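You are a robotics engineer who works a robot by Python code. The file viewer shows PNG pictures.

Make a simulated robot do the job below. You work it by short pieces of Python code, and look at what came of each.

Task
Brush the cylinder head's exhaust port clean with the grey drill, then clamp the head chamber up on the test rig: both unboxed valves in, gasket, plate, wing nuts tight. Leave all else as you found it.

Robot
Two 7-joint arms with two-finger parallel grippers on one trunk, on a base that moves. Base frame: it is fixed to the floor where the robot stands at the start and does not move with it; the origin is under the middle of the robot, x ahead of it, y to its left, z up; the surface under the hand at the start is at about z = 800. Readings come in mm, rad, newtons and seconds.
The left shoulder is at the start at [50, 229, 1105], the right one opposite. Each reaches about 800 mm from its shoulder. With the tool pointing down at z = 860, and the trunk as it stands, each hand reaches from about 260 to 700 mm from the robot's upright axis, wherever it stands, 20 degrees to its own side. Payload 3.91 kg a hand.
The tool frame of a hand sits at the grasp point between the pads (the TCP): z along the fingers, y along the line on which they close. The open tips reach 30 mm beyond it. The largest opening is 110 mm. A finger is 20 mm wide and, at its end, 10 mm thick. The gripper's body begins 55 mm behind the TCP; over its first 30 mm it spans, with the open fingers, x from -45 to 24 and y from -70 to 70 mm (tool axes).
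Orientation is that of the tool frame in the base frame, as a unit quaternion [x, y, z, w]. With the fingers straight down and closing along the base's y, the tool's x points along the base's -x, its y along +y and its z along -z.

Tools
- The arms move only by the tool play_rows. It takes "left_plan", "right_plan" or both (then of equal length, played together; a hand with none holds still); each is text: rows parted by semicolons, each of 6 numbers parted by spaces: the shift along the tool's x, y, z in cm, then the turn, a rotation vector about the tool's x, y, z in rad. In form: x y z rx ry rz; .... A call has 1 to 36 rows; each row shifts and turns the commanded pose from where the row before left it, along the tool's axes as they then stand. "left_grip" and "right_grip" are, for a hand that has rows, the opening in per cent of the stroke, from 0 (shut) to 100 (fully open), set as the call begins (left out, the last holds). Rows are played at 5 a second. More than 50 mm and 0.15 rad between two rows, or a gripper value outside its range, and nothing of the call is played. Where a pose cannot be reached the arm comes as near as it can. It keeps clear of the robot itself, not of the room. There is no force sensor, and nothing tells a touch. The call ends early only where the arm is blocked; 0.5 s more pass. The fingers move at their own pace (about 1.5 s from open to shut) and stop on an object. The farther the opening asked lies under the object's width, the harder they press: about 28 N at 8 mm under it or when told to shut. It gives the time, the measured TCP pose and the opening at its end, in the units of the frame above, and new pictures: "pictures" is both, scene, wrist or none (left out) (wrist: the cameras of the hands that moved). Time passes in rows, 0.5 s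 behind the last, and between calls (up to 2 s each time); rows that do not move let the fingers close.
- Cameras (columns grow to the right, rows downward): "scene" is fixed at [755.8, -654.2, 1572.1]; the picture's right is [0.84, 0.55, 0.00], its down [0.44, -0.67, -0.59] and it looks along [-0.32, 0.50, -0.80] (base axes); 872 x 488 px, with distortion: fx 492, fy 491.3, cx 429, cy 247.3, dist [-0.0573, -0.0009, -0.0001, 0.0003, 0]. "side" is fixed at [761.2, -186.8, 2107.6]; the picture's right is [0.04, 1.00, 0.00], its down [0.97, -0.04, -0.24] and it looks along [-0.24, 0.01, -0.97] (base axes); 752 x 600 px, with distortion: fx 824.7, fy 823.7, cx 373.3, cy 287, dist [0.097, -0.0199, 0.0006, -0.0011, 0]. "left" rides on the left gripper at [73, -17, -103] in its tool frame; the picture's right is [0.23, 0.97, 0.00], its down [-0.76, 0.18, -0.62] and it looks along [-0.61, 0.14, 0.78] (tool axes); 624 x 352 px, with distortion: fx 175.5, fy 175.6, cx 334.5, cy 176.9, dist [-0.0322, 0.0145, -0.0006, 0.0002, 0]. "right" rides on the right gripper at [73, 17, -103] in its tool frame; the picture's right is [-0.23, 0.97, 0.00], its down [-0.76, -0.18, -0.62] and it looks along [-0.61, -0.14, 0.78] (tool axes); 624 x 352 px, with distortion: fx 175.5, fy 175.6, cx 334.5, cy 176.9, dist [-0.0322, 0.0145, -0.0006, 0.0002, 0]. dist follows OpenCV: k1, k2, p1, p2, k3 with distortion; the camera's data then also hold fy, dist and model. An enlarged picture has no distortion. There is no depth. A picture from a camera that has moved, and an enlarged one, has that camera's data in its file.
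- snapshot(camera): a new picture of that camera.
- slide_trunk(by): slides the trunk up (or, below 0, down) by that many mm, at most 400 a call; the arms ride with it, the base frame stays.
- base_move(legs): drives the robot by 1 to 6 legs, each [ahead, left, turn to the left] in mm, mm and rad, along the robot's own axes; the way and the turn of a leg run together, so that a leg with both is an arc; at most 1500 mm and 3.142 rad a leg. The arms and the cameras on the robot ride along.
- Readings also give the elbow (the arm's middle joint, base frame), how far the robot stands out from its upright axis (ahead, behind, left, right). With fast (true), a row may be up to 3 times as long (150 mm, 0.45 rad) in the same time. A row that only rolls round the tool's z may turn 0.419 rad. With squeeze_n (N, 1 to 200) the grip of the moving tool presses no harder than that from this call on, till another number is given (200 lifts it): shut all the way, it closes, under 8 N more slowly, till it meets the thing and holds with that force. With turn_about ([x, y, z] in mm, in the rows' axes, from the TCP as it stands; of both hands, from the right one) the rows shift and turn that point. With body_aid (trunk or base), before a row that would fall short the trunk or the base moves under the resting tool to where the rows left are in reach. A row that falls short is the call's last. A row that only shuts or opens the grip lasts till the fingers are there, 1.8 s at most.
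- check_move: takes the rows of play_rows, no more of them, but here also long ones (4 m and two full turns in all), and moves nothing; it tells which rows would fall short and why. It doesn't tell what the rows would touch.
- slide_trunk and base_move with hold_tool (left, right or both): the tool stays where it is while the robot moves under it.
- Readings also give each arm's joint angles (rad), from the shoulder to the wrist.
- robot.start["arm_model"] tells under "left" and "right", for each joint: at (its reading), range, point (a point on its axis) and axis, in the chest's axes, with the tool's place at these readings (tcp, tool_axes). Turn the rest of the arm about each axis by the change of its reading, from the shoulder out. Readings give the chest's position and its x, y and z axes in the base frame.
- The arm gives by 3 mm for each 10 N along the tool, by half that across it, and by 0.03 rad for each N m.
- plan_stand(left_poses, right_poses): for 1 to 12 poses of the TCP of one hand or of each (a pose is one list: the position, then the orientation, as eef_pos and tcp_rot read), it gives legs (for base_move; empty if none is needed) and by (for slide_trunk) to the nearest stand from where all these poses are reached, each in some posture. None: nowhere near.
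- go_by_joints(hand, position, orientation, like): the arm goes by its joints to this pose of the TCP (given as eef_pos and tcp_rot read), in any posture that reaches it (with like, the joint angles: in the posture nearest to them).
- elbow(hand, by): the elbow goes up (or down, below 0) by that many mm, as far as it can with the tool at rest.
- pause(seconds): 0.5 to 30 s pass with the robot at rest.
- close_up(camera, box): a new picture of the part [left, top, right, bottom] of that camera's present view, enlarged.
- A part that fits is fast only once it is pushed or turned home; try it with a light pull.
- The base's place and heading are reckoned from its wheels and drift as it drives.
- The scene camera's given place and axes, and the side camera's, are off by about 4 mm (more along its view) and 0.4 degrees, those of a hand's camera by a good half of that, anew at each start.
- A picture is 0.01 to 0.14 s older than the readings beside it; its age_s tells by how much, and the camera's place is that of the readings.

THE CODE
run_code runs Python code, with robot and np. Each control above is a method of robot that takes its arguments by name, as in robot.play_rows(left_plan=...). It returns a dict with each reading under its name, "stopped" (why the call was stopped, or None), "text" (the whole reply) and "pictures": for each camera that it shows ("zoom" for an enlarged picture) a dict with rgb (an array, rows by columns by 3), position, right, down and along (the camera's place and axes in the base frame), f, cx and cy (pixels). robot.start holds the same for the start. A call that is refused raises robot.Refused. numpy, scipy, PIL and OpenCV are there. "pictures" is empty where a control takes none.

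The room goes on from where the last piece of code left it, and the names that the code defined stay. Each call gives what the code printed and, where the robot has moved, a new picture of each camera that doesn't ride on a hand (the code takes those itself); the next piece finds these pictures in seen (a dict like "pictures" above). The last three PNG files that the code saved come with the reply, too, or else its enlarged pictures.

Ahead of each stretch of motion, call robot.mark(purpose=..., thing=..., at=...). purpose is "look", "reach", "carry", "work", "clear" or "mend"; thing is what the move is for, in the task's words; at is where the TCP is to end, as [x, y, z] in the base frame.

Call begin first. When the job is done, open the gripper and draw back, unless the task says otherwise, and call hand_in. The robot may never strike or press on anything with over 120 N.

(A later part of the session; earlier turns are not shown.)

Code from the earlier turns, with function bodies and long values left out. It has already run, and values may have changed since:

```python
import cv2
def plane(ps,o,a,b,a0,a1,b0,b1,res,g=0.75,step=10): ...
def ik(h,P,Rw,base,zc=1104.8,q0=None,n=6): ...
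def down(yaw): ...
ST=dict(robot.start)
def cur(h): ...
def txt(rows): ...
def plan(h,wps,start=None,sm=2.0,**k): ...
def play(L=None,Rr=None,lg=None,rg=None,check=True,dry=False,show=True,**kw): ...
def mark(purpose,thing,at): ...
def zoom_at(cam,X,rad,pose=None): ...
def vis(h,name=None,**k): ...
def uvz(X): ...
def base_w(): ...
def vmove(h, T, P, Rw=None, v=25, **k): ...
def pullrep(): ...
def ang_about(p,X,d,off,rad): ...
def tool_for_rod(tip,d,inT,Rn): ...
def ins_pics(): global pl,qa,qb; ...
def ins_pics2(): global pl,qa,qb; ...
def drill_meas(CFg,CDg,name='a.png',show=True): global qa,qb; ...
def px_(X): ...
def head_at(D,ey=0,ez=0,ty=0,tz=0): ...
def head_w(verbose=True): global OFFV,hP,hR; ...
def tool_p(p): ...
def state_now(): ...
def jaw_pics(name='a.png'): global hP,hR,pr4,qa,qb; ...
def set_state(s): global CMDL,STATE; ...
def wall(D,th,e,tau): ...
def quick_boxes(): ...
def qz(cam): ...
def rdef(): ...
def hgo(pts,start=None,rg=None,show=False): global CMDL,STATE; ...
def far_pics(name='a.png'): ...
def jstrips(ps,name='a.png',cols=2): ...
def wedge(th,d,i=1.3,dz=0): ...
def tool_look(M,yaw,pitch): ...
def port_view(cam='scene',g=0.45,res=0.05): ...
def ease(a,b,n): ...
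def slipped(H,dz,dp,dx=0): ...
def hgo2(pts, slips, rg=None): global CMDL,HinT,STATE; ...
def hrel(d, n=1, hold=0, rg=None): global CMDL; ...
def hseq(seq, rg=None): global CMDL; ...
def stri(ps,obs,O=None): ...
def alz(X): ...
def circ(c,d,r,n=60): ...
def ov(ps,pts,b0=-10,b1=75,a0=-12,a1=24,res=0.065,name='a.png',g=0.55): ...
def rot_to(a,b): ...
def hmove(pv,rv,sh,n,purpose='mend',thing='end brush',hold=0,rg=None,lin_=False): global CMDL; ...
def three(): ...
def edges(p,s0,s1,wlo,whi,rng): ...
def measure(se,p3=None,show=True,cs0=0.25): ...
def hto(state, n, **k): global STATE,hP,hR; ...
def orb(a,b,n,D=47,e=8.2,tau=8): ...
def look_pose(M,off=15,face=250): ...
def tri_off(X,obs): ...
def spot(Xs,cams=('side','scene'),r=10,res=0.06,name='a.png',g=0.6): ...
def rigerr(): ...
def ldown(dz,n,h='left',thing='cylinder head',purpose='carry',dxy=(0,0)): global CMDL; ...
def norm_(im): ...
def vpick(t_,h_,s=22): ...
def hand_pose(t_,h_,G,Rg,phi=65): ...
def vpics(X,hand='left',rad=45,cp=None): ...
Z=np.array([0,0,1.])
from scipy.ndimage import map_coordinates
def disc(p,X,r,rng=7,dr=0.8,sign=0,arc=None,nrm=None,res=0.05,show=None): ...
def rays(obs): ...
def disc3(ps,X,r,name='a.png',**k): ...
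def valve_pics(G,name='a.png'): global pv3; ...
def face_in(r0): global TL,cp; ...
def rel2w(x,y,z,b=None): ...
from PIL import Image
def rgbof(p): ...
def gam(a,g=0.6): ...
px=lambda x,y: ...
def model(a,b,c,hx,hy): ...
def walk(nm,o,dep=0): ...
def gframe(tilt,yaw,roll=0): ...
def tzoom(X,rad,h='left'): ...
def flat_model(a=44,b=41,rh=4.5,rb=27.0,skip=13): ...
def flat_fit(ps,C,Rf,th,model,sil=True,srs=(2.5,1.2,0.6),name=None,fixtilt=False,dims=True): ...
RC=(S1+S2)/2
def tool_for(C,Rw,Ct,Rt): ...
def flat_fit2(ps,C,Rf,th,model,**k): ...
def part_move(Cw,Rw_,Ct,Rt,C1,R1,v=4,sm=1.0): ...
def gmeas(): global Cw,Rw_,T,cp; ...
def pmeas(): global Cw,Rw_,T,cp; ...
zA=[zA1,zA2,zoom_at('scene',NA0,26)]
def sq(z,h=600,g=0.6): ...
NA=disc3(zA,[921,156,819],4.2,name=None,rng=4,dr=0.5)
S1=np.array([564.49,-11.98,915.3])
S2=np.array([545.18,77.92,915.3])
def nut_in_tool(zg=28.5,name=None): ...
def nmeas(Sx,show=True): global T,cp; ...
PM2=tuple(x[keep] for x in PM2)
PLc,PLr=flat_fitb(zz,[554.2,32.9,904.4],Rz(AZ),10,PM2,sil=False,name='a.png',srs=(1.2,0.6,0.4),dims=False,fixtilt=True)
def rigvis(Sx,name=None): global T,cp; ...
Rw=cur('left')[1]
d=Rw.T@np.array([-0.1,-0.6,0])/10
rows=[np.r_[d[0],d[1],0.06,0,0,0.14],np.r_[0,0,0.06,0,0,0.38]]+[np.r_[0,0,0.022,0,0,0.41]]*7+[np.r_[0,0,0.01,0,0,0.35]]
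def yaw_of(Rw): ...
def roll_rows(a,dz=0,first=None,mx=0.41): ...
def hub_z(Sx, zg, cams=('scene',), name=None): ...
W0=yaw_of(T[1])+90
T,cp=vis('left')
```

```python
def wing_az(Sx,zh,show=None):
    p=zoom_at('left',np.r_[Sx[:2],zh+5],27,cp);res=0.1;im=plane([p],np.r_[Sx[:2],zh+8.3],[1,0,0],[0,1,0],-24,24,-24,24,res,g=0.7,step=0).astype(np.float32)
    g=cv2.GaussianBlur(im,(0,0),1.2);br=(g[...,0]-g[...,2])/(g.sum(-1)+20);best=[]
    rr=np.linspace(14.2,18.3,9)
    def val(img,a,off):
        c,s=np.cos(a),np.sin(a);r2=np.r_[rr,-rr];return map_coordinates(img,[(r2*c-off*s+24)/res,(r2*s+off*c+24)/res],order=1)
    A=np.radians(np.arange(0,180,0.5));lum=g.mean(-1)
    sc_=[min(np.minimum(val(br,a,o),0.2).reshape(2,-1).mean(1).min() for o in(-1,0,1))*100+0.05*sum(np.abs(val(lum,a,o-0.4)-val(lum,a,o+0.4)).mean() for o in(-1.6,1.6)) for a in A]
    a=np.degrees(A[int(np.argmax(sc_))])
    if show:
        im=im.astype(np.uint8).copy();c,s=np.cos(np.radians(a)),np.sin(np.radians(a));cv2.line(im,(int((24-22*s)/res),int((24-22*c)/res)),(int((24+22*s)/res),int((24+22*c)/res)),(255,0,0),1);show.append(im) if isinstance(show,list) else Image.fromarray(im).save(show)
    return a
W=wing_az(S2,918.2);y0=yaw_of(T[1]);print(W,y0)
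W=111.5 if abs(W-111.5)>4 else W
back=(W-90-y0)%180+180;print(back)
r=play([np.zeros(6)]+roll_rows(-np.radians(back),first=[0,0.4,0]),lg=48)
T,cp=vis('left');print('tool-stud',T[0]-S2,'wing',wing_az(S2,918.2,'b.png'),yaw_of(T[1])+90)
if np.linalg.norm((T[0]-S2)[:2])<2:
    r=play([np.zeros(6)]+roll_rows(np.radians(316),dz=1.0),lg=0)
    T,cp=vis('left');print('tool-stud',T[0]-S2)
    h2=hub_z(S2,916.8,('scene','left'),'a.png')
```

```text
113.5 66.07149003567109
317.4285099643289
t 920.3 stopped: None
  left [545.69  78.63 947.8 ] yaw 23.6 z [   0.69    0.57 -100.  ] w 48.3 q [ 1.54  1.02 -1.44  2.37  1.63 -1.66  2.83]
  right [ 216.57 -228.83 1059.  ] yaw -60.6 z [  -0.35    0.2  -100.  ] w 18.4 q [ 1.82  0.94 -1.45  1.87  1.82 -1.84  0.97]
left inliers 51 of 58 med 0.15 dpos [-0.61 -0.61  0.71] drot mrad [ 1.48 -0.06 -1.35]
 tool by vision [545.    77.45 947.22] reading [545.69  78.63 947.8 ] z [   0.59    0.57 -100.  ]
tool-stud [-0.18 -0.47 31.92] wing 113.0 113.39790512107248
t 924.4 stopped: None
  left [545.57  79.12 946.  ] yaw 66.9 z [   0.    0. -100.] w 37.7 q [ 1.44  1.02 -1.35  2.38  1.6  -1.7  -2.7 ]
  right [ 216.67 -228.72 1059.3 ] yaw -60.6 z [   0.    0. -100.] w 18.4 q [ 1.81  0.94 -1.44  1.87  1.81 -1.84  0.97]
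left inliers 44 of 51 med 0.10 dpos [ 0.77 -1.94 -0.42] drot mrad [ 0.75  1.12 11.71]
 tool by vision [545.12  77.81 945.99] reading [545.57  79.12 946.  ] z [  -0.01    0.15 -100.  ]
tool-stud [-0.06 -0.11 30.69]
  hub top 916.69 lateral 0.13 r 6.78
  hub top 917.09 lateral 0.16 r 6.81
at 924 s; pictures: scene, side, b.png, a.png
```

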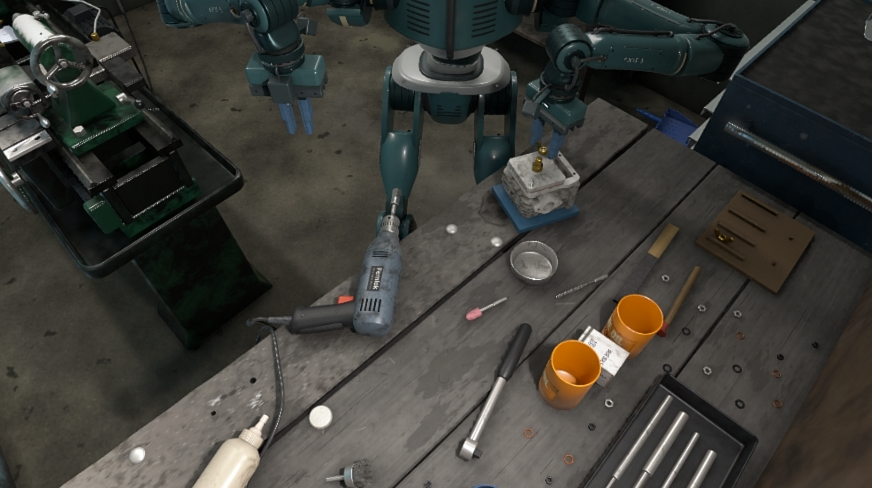

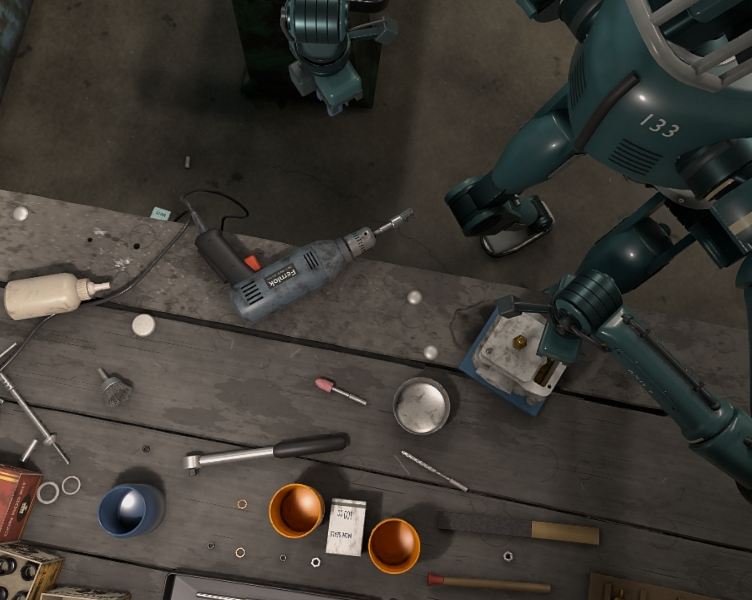

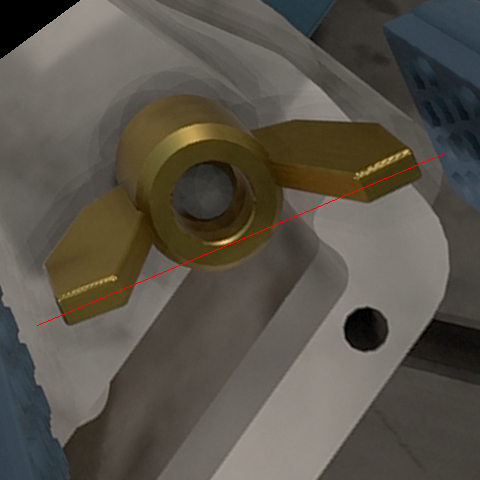

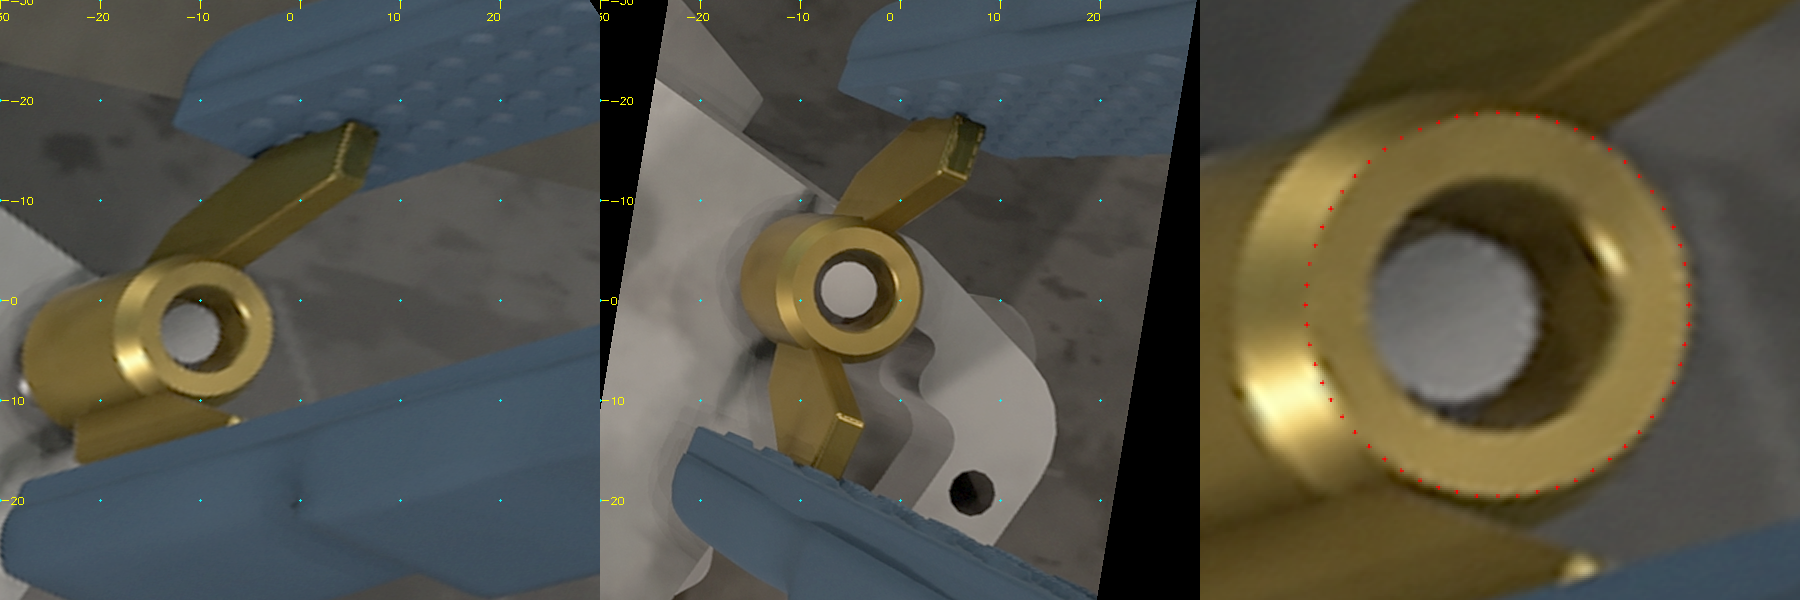

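```python
def recentre(Sx,zt,g=0.6):
    d=np.r_[(Sx-T[0])[:2]*g,zt-T[0][2]];d[np.abs(d)<0.4]=0;return d
def rewind(Sx,deg,zt=947.3):
    global T,cp
    r=play([np.zeros(6)]+roll_rows(-np.radians(deg),first=[0,0,zt-T[0][2]]),lg=48,show=False)
    T,cp=vis('left');print('  rewound: tool-stud',(T[0]-Sx).round(2),'q7',ST['left_joint angles'][6],r['stopped'])
    assert np.linalg.norm((T[0]-Sx)[:2])<2.3
def stroke(Sx,deg,lg,dz):
    global T,cp
    r=play([np.zeros(6)]+roll_rows(np.radians(deg),dz=dz),lg=lg,show=False)
    T,cp=vis('left');print('  turned: t',r['clock'],'tool-stud',(T[0]-Sx).round(2),'yaw %.1f'%yaw_of(T[1]),'q7',ST['left_joint angles'][6],'w',ST['left_gripper_width'],r['stopped'])
def pair(Sx,zh):
    rewind(Sx,245);stroke(Sx,245,26,0.3)
    W=wing_az(Sx,zh-0.4);y0=yaw_of(T[1]);back=(W-90-y0)%180+180;print('  wing',W,'back',back);assert 300<back<325
    rewind(Sx,back,947.8);stroke(Sx,back,0,1.0)
pair(S2,917.0)
h2=hub_z(S2,914.8,('scene','left'),'a.png')
Image.fromarray(plane([zoom_at('scene',S2-[0,0,5],20)],S2,-Z,[0.96,0.28,0],-20,24,-25,25,0.05,g=0.7,step=5)).save('b.png')
```

```text
left inliers 138 of 150 med 0.09 dpos [1.3  0.92 2.11] drot mrad [ 2.73  1.34 -1.76]
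 tool by vision [545.29  78.86 947.27] reading [544.46  79.49 948.  ] z [   0.81    0.12 -100.  ]
  rewound: tool-stud [ 0.11  0.94 31.97] q7 1.588 None
left inliers 49 of 54 med 0.10 dpos [ 0.65  0.27 -0.46] drot mrad [-3.47 -1.24  8.87]
 tool by vision [544.97  77.65 947.28] reading [544.36  79.38 947.7 ] z [  -0.03   -0.09 -100.  ]
  turned: t 931.1 tool-stud [-0.21 -0.27 31.98] yaw 67.4 q7 -2.702 w 25.9 None
  wing 113.5 back 316.1088800368399
left inliers 50 of 57 med 0.12 dpos [-0.47 -0.34  0.38] drot mrad [0.77 2.01 0.65]
 tool by vision [544.53  77.98 947.69] reading [544.16  79.48 948.3 ] z [   0.6    -0.13 -100.  ]
  rewound: tool-stud [-0.65  0.06 32.39] q7 2.833 None
left inliers 53 of 57 med 0.13 dpos [ 0.11 -0.83  0.71] drot mrad [-1.85  1.68  4.1 ]
 tool by vision [544.86  77.48 946.74] reading [544.27  78.98 946.2 ] z [   0.15    0.15 -100.  ]
  turned: t 939.1 tool-stud [-0.32 -0.44 31.44] yaw 67.3 q7 -2.697 w 37.7 None
  hub top 914.81 lateral 0.10 r 6.78
  hub top 915.52 lateral 0.24 r 6.80
at 939 s; pictures: scene, side, a.png, b.png
```

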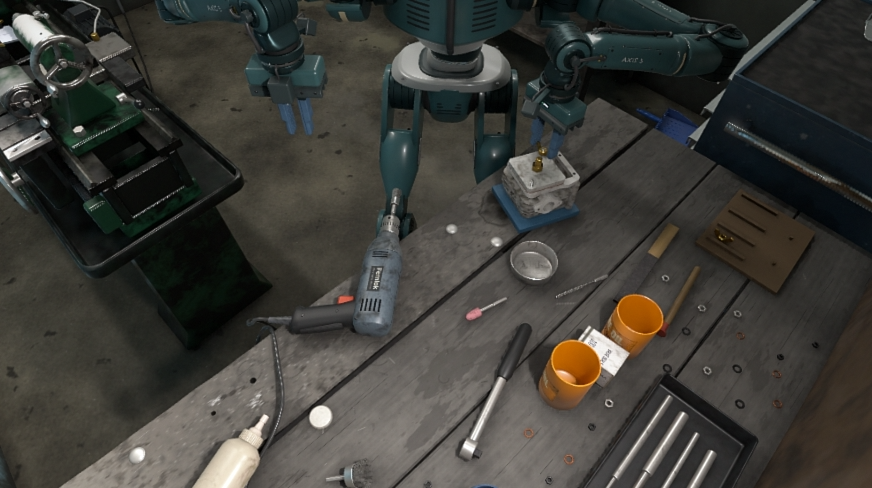

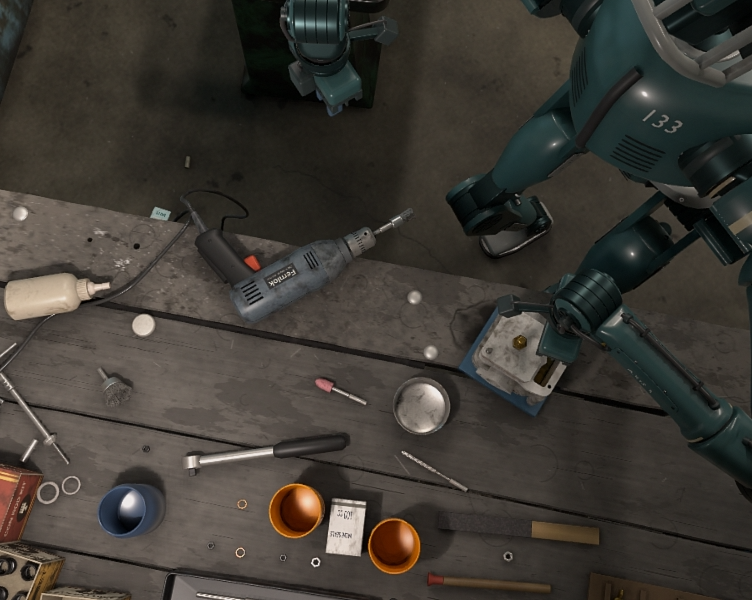

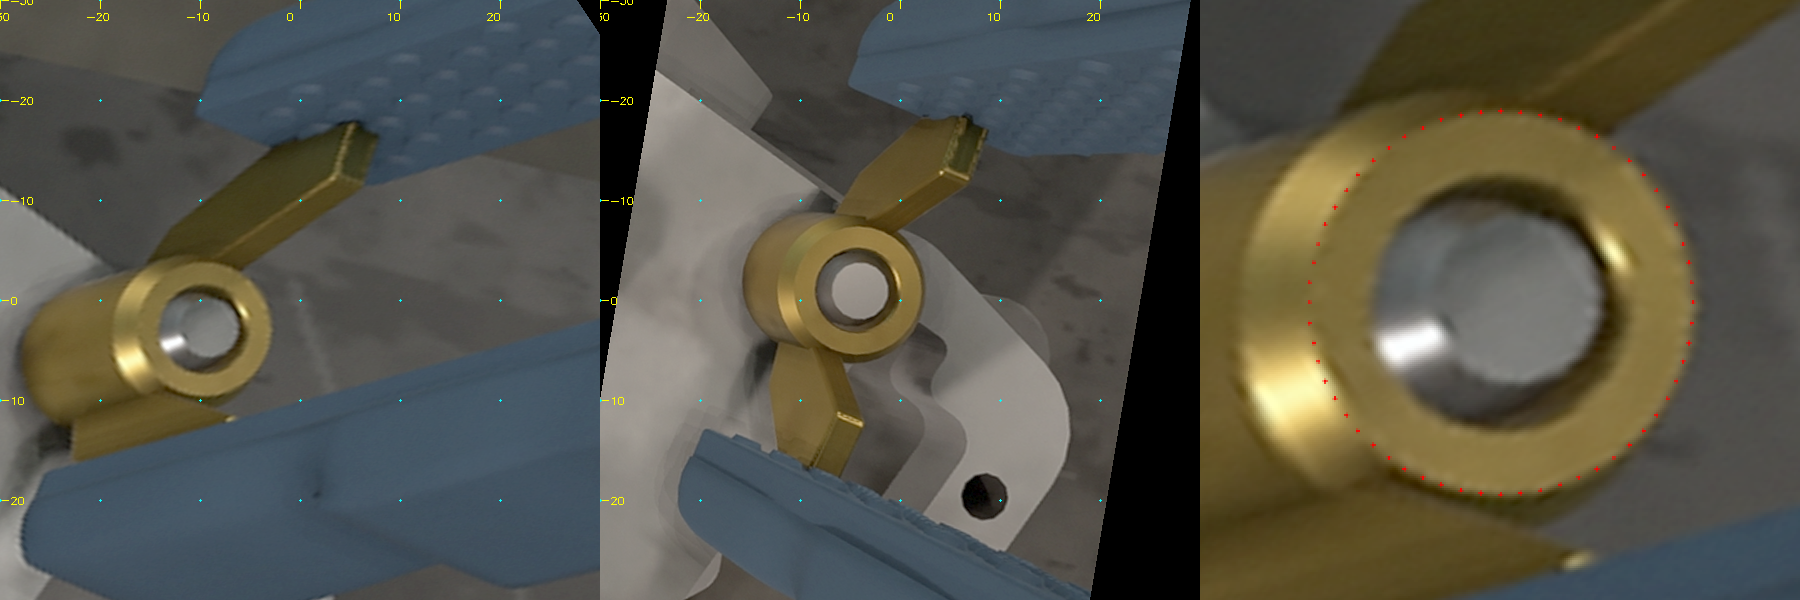

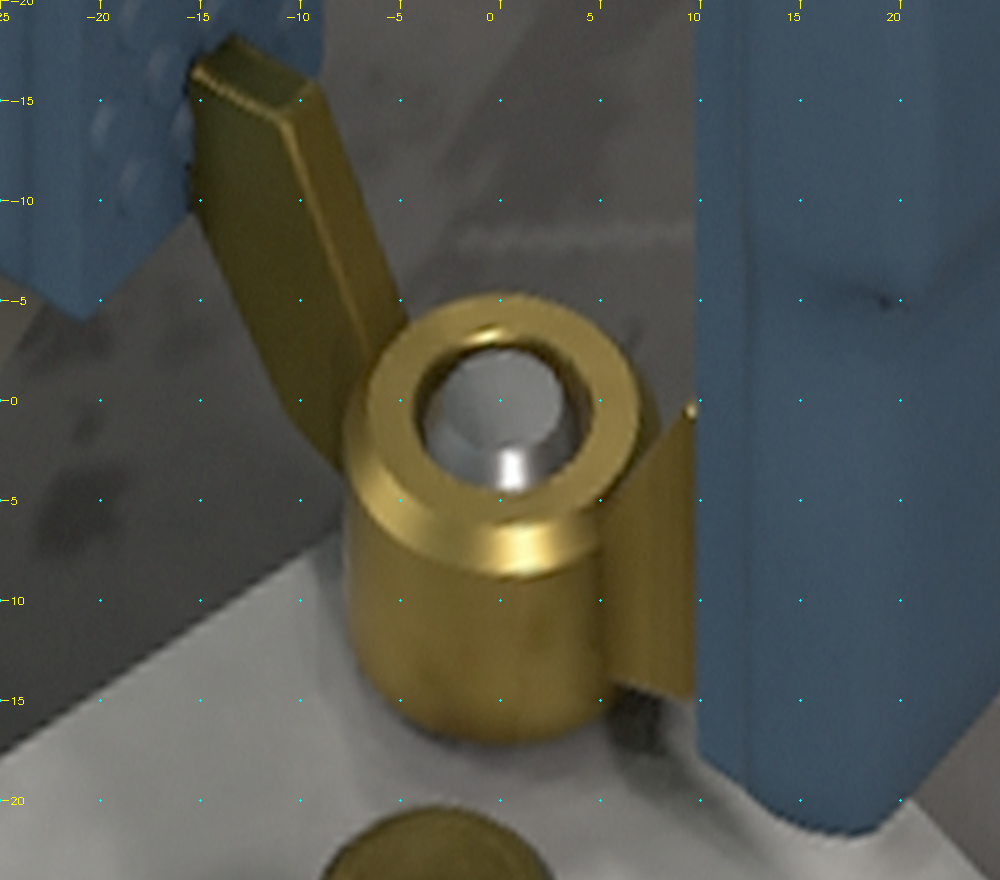

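```python
def lag(Sx,zh,name=None):
    W=wing_az(Sx,zh,name);l=(W-90-yaw_of(T[1])+90)%180-90;print('  wing az',W,'lag %.1f'%l);return W,l
rewind(S2,180,947.0);stroke(S2,180,30,0.5)
W,l=lag(S2,914.8,'a.png');h2=hub_z(S2,914.2,('scene',))
Image.fromarray(plane([zoom_at('scene',S2-[0,0,5],20)],S2,-Z,[0.96,0.28,0],-20,24,-25,25,0.05,g=0.7,step=5)).save('b.png')
```

```text
left inliers 48 of 53 med 0.13 dpos [0.98 1.36 1.91] drot mrad [ 2.28 -0.24  2.06]
 tool by vision [545.67  78.64 947.  ] reading [544.66  79.29 946.6 ] z [   0.26    0.25 -100.  ]
  rewound: tool-stud [ 0.49  0.72 31.7 ] q7 0.45 None
left inliers 50 of 55 med 0.11 dpos [ 0.55 -1.57 -0.46] drot mrad [-1.61  0.27  6.96]
 tool by vision [544.55  76.7  946.46] reading [544.6   78.09 946.2 ] z [   0.09   -0.4  -100.  ]
  turned: t 944.7 tool-stud [-0.63 -1.22 31.16] yaw 67.2 q7 -2.702 w 38.1 None
  wing az 156.5 lag -0.7
  hub top 914.21 lateral 0.09 r 6.78
at 945 s; pictures: scene, side, a.png, b.png
```

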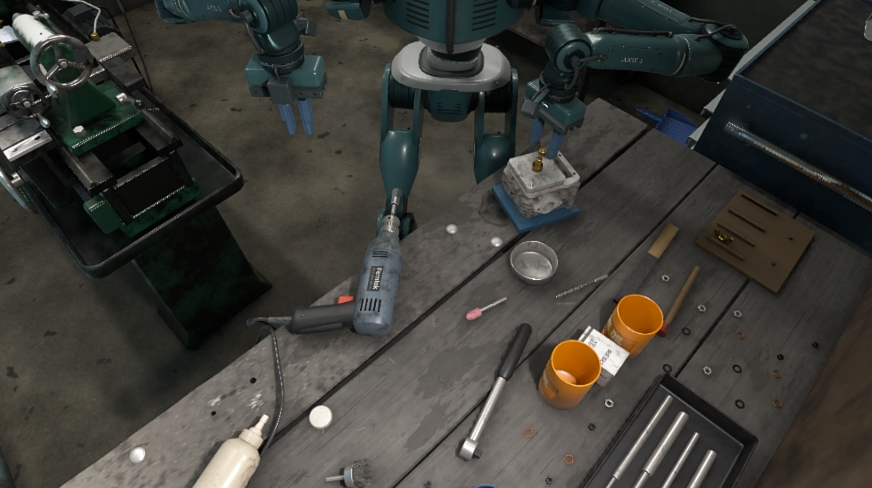

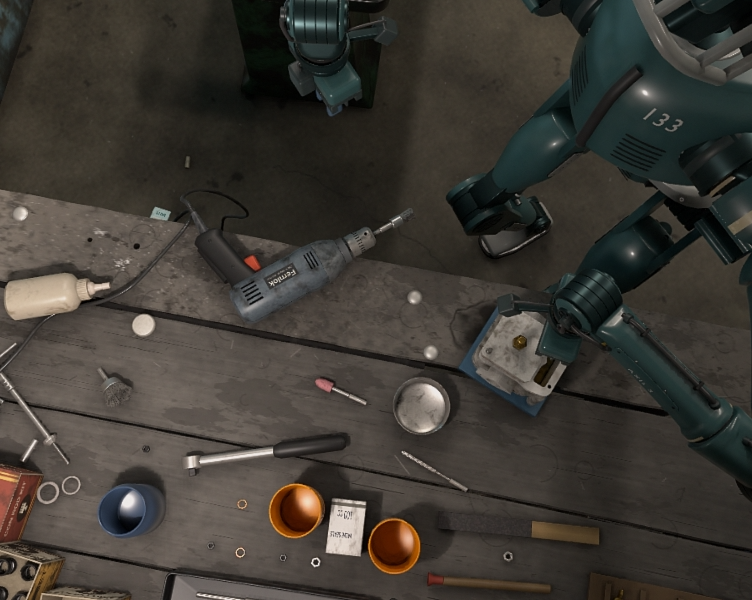

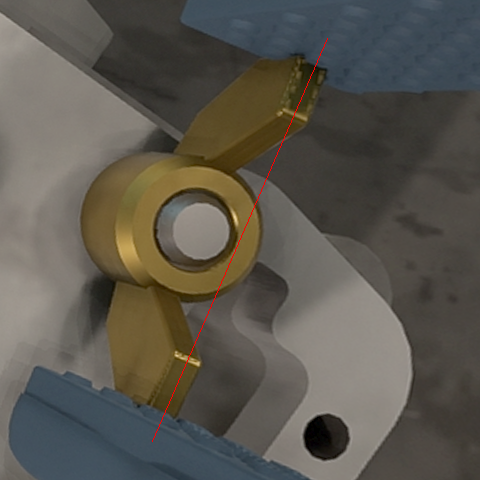

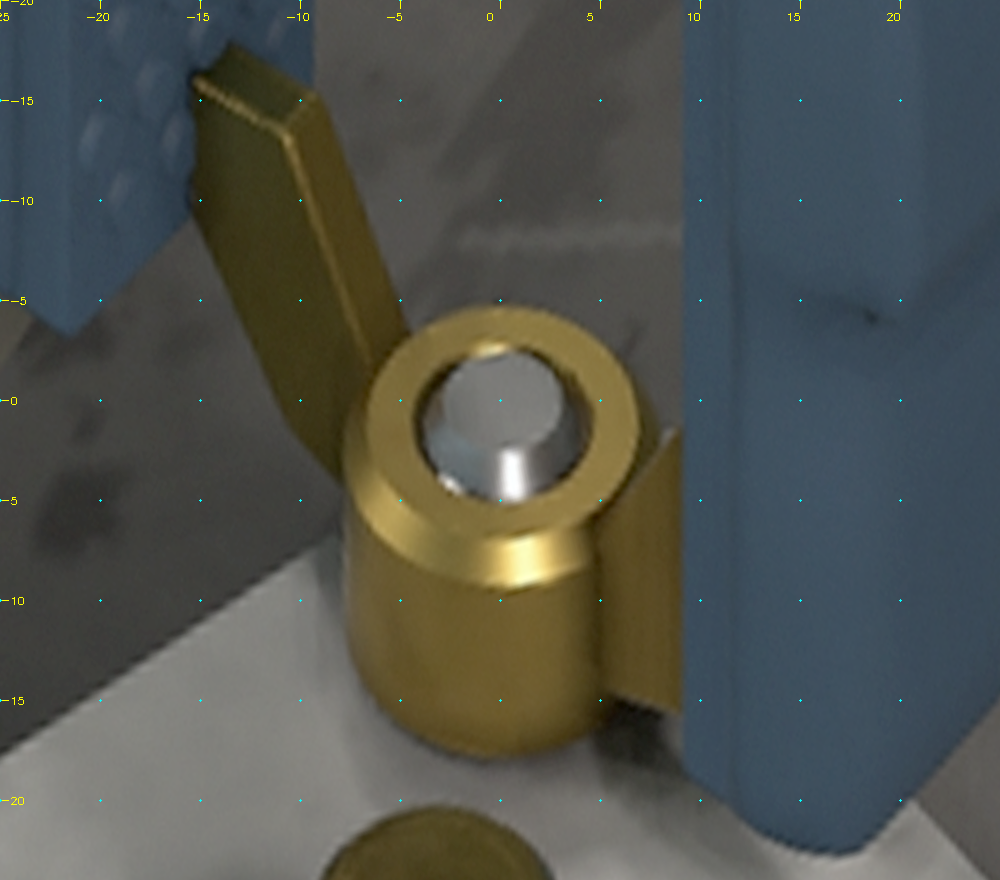

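```python
rewind(S2,180,946.6);stroke(S2,70,30,0.1)
W,l=lag(S2,914.6,'a.png');h2=hub_z(S2,914.0,('scene',))
if l<2:
    r=play(roll_rows(np.radians(55)),show=False);T,cp=vis('left');print(ST['left_joint angles'][6],ST['left_gripper_width'],r['stopped'])
    W,l=lag(S2,914.4,'a.png');h2=hub_z(S2,913.9,('scene',))
Image.fromarray(plane([zoom_at('scene',S2-[0,0,5],20)],S2,-Z,[0.96,0.28,0],-20,24,-25,25,0.05,g=0.7,step=5)).save('b.png')
```

```text
left inliers 48 of 54 med 0.12 dpos [ 0.9  -0.82  0.27] drot mrad [ 2.88 -1.    5.04]
 tool by vision [546.66  78.6  945.94] reading [546.27  79.25 945.4 ] z [  -0.02   -0.08 -100.  ]
  rewound: tool-stud [ 1.48  0.68 30.64] q7 0.447 None
left inliers 91 of 97 med 0.06 dpos [ 1.09 -1.39  1.51] drot mrad [0.44 0.04 6.22]
 tool by vision [546.78  77.72 945.83] reading [544.98  78.9  945.  ] z [   0.39   -0.05 -100.  ]
  turned: t 949.3 tool-stud [ 1.6  -0.2  30.53] yaw 177.6 q7 -0.775 w 38.3 None
  wing az 86.5 lag -1.1
  hub top 912.46 lateral 1.56 r 6.69
left inliers 81 of 88 med 0.12 dpos [1.01 0.04 2.25] drot mrad [ 0.63 -0.2  12.1 ]
 tool by vision [545.82  76.52 945.61] reading [544.61  77.99 945.  ] z [   0.19   -0.26 -100.  ]
-1.74 38.3 None
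  wing az 31.5 lag -1.2
  hub top 913.78 lateral 0.10 r 6.78
at 950 s; pictures: scene, side, a.png, b.png
```

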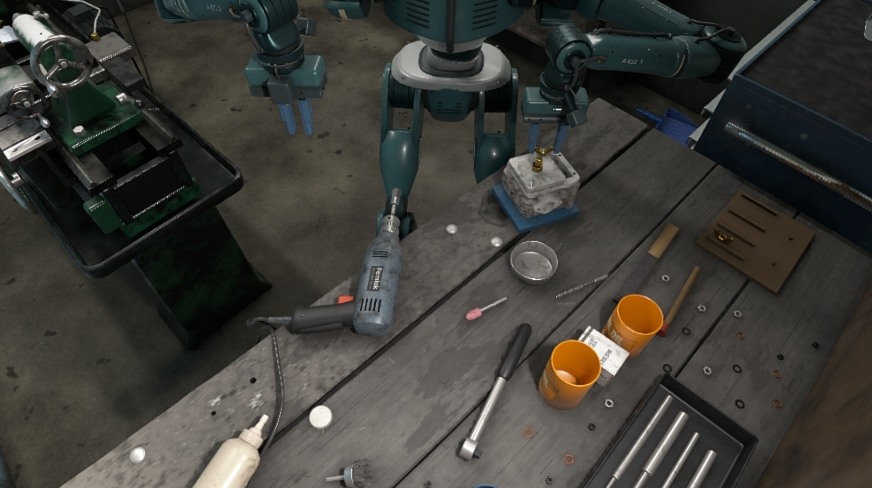

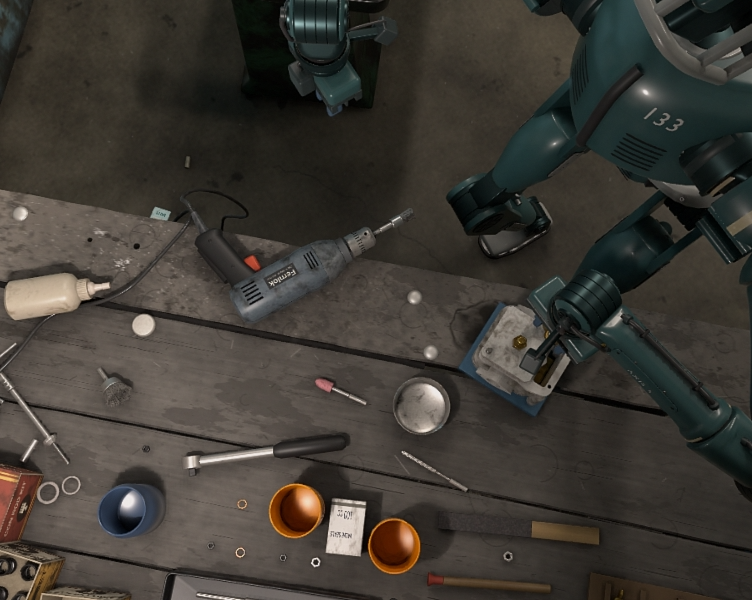

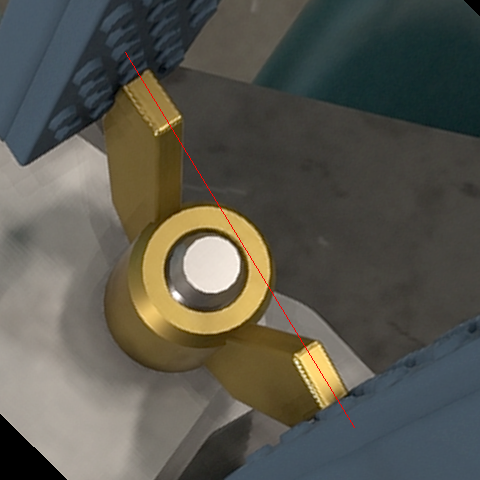

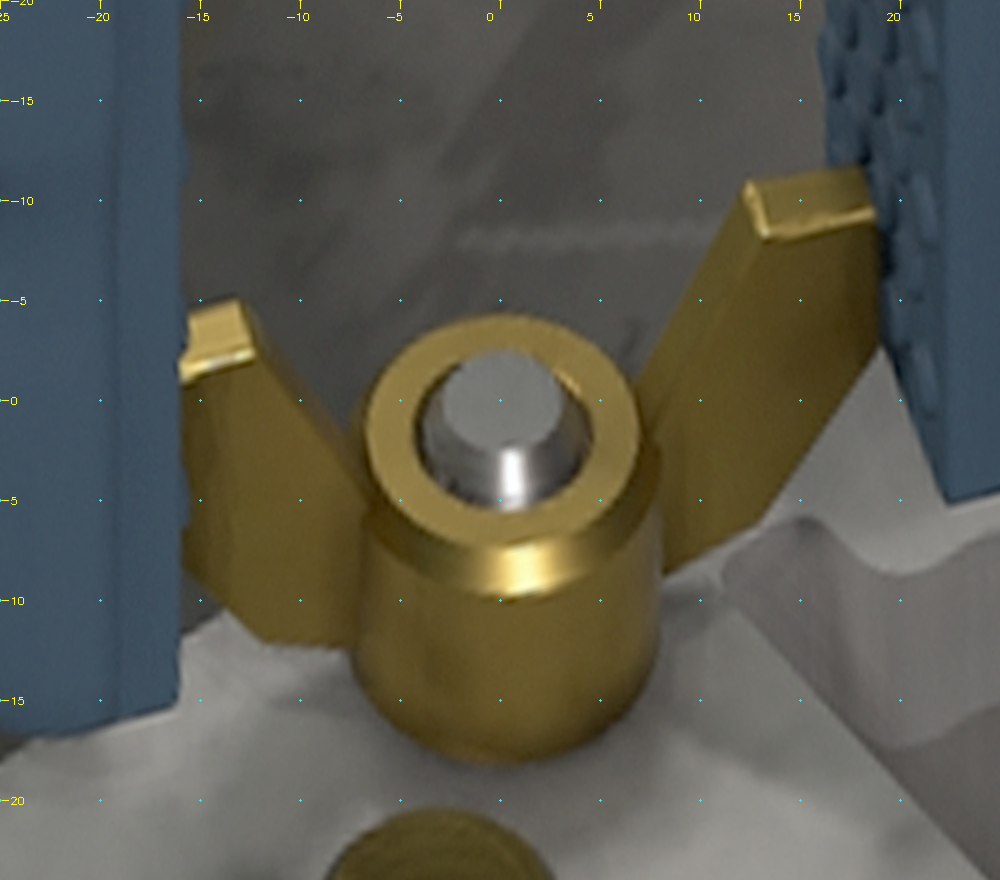

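```python
r=play(roll_rows(np.radians(58)),show=False);T,cp=vis('left');print(ST['left_joint angles'][6],ST['left_gripper_width'],r['stopped'],yaw_of(T[1]))
W,l=lag(S2,914.2,'a.png');h2=hub_z(S2,913.7,('scene',))
Image.fromarray(plane([zoom_at('scene',S2-[0,0,5],20)],S2,-Z,[0.96,0.28,0],-20,24,-25,25,0.05,g=0.7,step=5)).save('b.png')
zz=[zoom_at('side',RC-[0,0,10],58),zoom_at('scene',RC-[0,0,10],52)]
_=flat_fitb(zz,PLc,PLr,10,PM2,sil=False,srs=(0.8,0.5,0.4),dims=False,fixtilt=True)
```

```text
left inliers 52 of 61 med 0.11 dpos [ 1.61 -0.92  1.75] drot mrad [-0.3   0.45 13.74]
 tool by vision [544.47  76.59 945.63] reading [544.59  78.49 945.8 ] z [   0.21   -0.48 -100.  ]
-2.745 38.3 None 65.28130865655709
  wing az 155.5 lag 0.2
  hub top 913.66 lateral 0.10 r 6.78
flat [555.11  32.61 904.08] n [ -0.   0. 100.] x az -35.84 dk [-0.   -0.01  0.    0.  ] n [65, 78] med 0.087
at 951 s; pictures: scene, side, a.png, b.png
```

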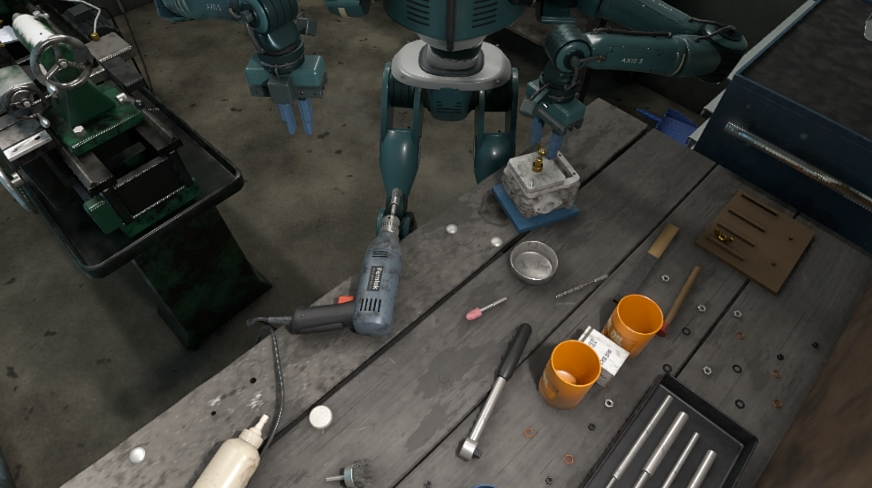

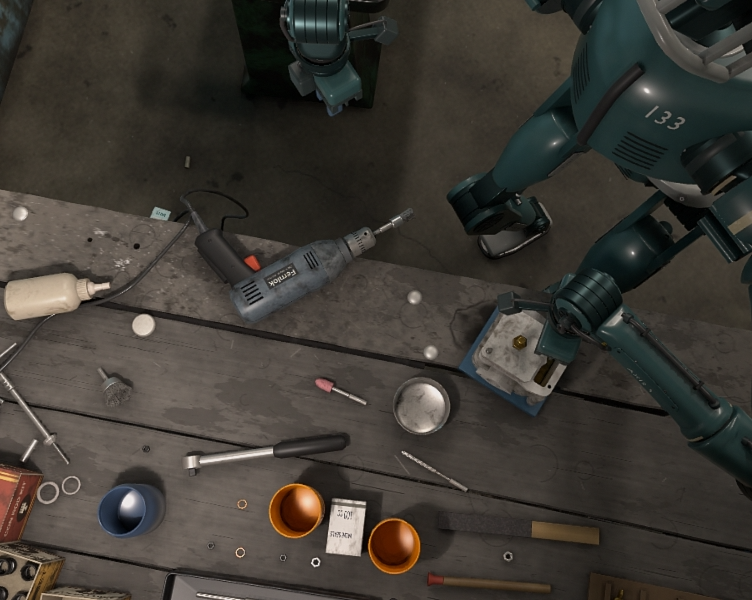

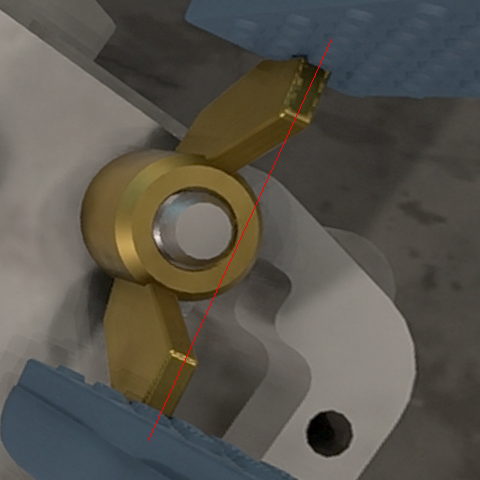

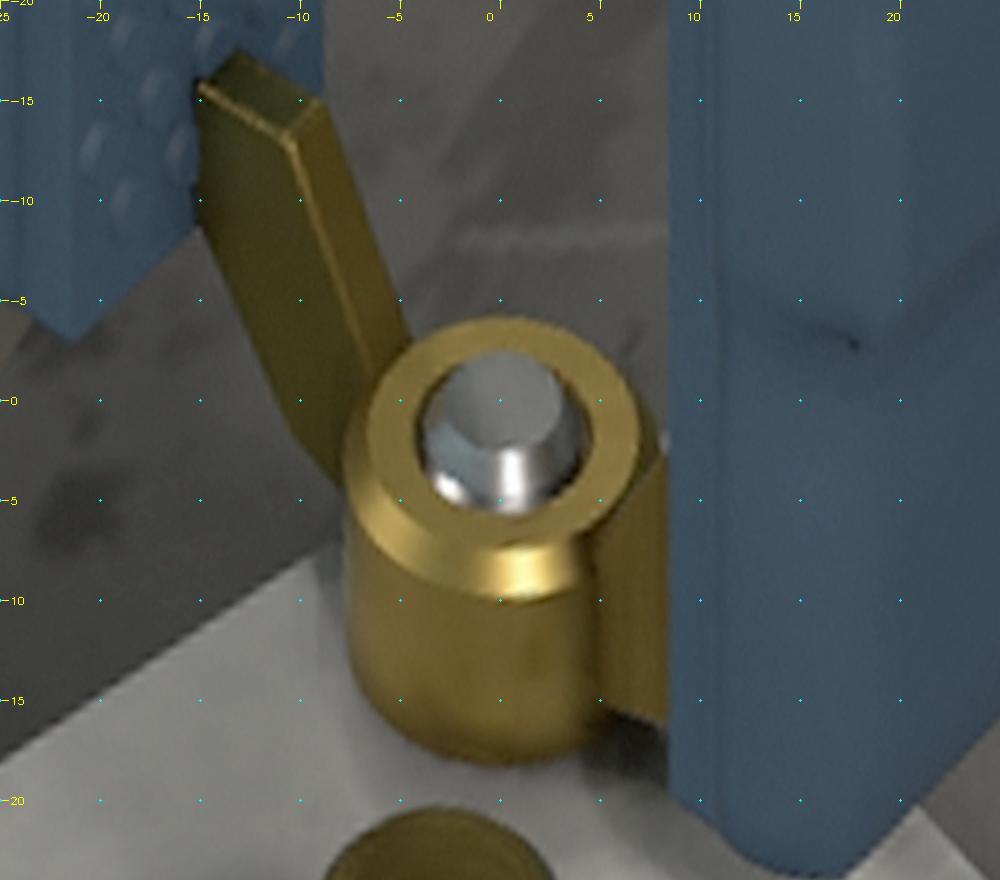

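```python
NA[2]=817.1;PA=NA+[0,0,28.2];YA=256.6
P0,R0=cur('left');y0=yaw_of(R0)
L=plan('left',[(P0+[0,0,22],None,14),(P0+[15,3,50],down(y0+16),30),(P0*0.5+PA*0.5+[0,0,80],down(y0+100),30),(PA+[-25,-3,75],down(YA-18),30),(PA+[0,0,40],down(YA),20),(PA+[0,0,24],down(YA),12)],w=0.145,delay=0.5)
L=[np.zeros(6)]+L
print(len(L),robot.check_move(left_plan=txt(L))['text'],np.abs(np.array(L)[:,3:]).max())
mark('reach','wing nut',PA)
r=play(L,lg=49,check=False)
T,cp=vis('left');print(T[0]-PA)
NAm=disc3([zoom_at('left',NA,28,cp),zA[0],zA[2]],NA,4.4,name=None,rng=3,dr=0.4)
print(wing_az(NAm,NAm[2],'a.png'))
zz=[zoom_at('side',RC-[0,0,10],62),zoom_at('scene',RC-[0,0,10],56)]
_=flat_fitb(zz,PLc,PLr,10,PM2,sil=False,srs=(1.2,0.6,0.4),dims=False,name='b.png')
```

```text
30 every row is in reach 0.14259731045886875
t 958.1 stopped: None
  left [923.43 156.16 870.2 ] yaw -104.0 z [   0.37    0.81 -100.  ] w 48.8 q [ 1.08  1.33 -1.19  1.28  1.48 -1.45 -0.81]
  right [ 216.67 -228.72 1059.4 ] yaw -60.6 z [  -0.27   -0.08 -100.  ] w 18.4 q [ 1.77  0.95 -1.46  1.9   1.78 -1.8   0.97]
left inliers 45 of 50 med 0.12 dpos [0.58 2.07 1.07] drot mrad [0.76 0.45 2.97]
 tool by vision [924.51 157.21 871.36] reading [923.43 156.16 870.2 ] z [   0.09    0.82 -100.  ]
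[ 0.69 -1.19 26.06]
disc [923.73 158.15 817.73] resid [0.3, 0.37, 0.19] radii [np.float64(4.52), np.float64(4.38), np.float64(4.4)]
166.5
flat [555.07  32.66 903.84] n [  0.04   0.26 100.  ] x az -35.81 dk [-0. -0.  0.  0.] n [82, 79] med 0.050
at 958 s; pictures: scene, side, a.png, b.png
```

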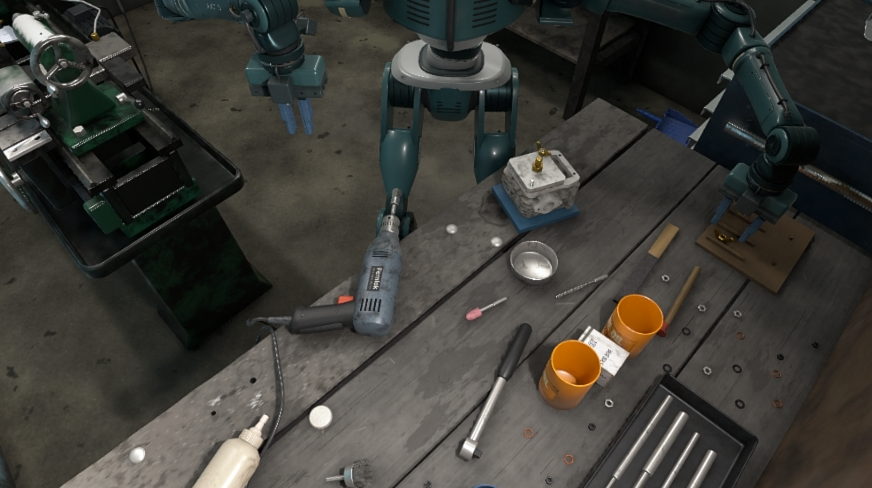

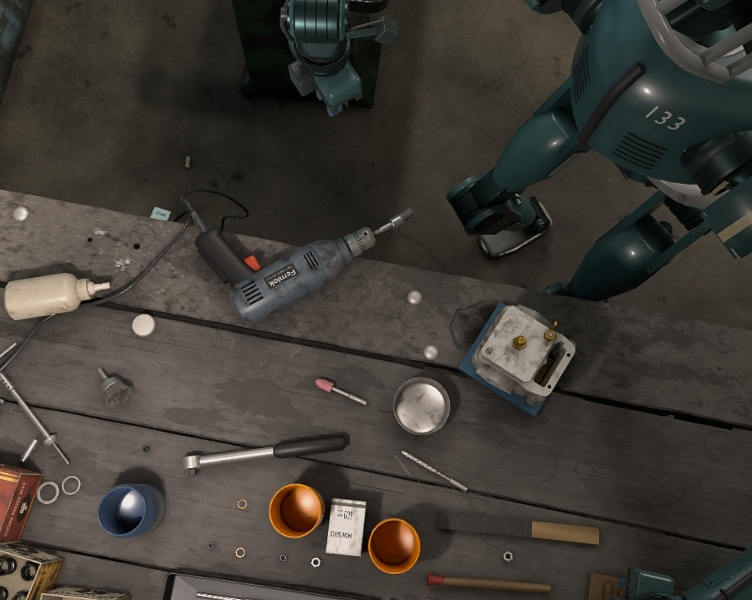

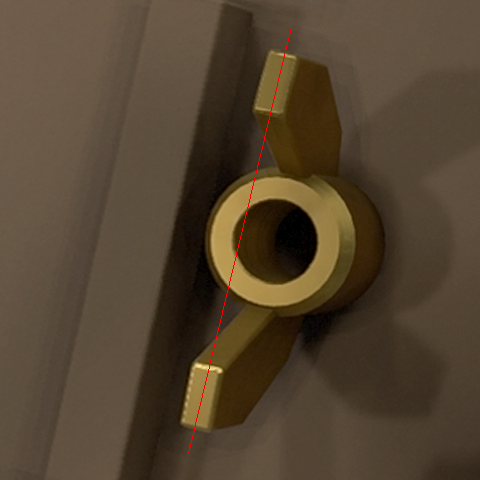

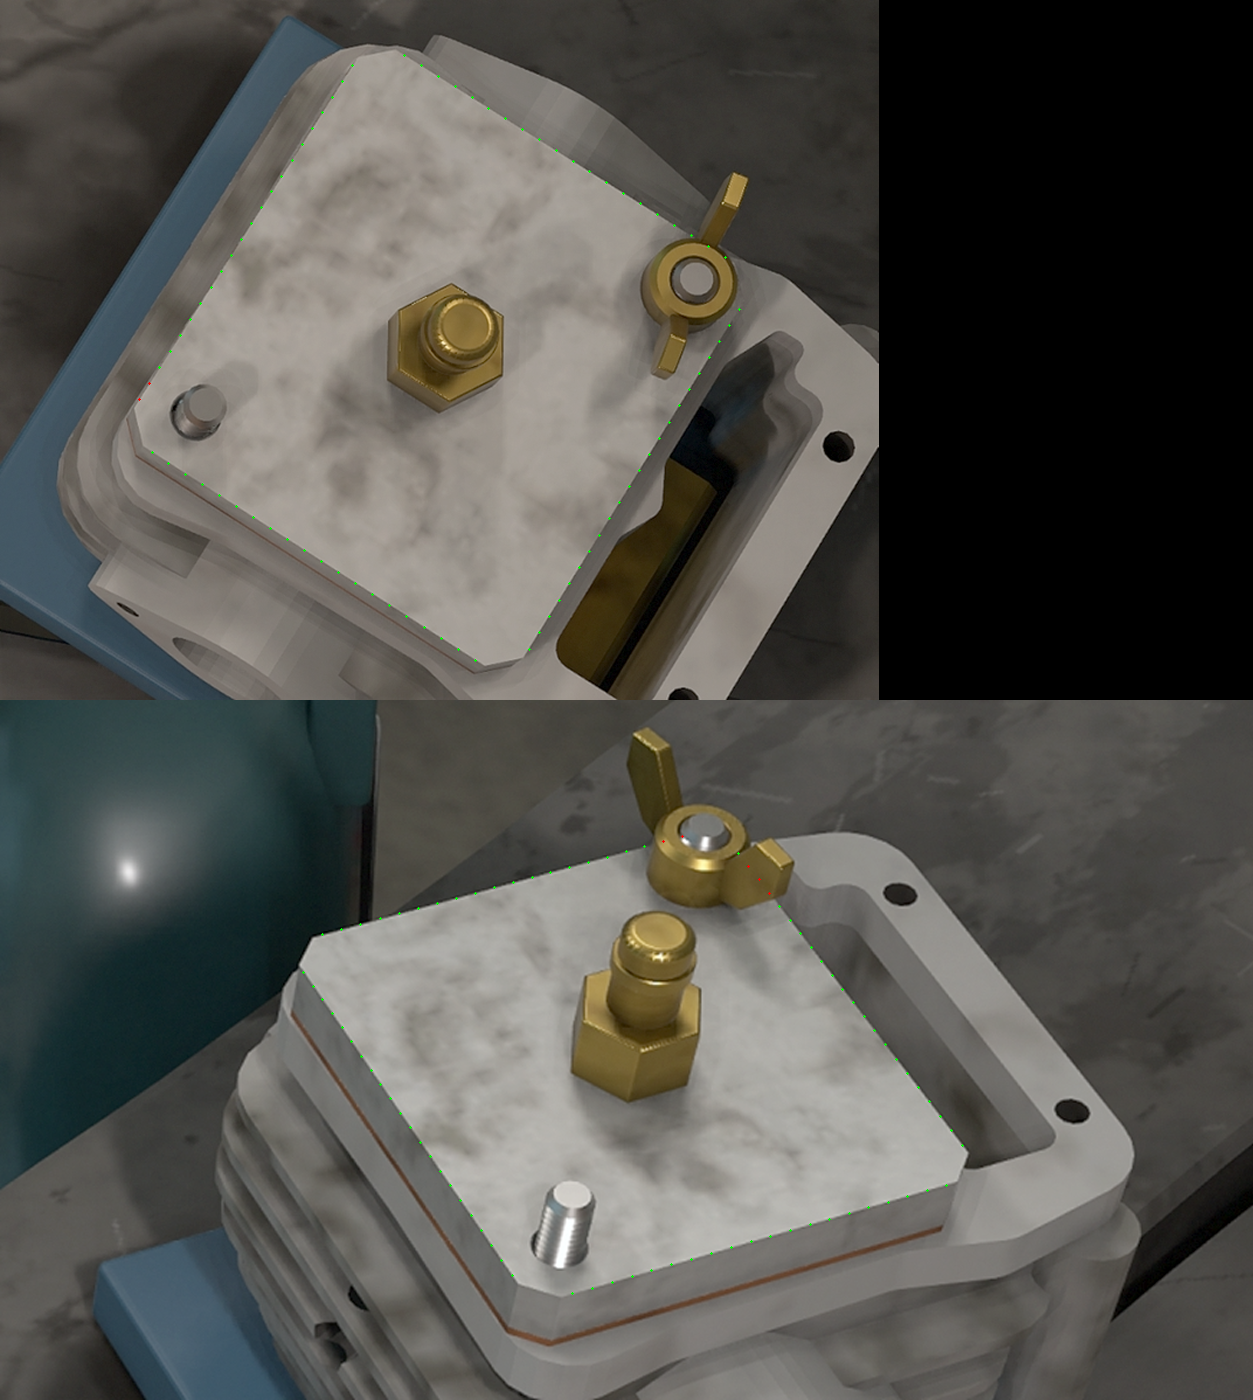

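```python
NA=np.array([923.75,158.2,817.3]);PA=NA+[0,0,28.5]
r=play(vmove('left',T,PA+[0,-0.2,0],down(-103.5),v=11),show=False)
T,cp=vis('left');e=T[1].T@(NA-T[0]);print(e)
if abs(e[0])<2.0 and abs(e[1])<2 and 26.5<e[2]<30.5:
    r=play([np.zeros(6)],lg=0,check=False,show=False,squeeze_n=200);print(r['left_gripper_width'])
    Cn_t=nut_in_tool(e[2],'a.png')
qL=np.array(ST['left_joint angles']);print(ST['chest position'])
for yw in(10,20,30):
    q,e_,el=ik('left',S1+[0,0,35],down(yw),base_w(),ST['chest position'][2],np.r_[1.55,1.0,-1.45,2.1,1.65,-1.65,2.6]);print(yw,q,round(e_,2),uvz(el).round())
```

```text
left inliers 37 of 40 med 0.10 dpos [-0.97  1.57 -0.93] drot mrad [ 1.8  -0.62  2.  ]
 tool by vision [923.85 158.21 844.69] reading [924.09 157.19 843.4 ] z [  -0.08   -0.16 -100.  ]
[ 0.02 -0.09 27.39]
37.9
nut in tool [-0.5   0.   27.39] 4.55 [-0.6   0.31 27.39] 6.94
[235.7, 254.3, 1137.4]
10 [ 1.73  0.81 -1.74  2.03  1.64 -1.47  2.44] 0.0 [ 255.  429. 1169.]
20 [ 1.73  0.81 -1.75  2.03  1.64 -1.46  2.62] 0.0 [ 255.  429. 1171.]
30 [ 1.74  0.81 -1.76  2.03  1.65 -1.46  2.79] 0.0 [ 255.  429. 1173.]
at 960 s; pictures: scene, side, a.png
```

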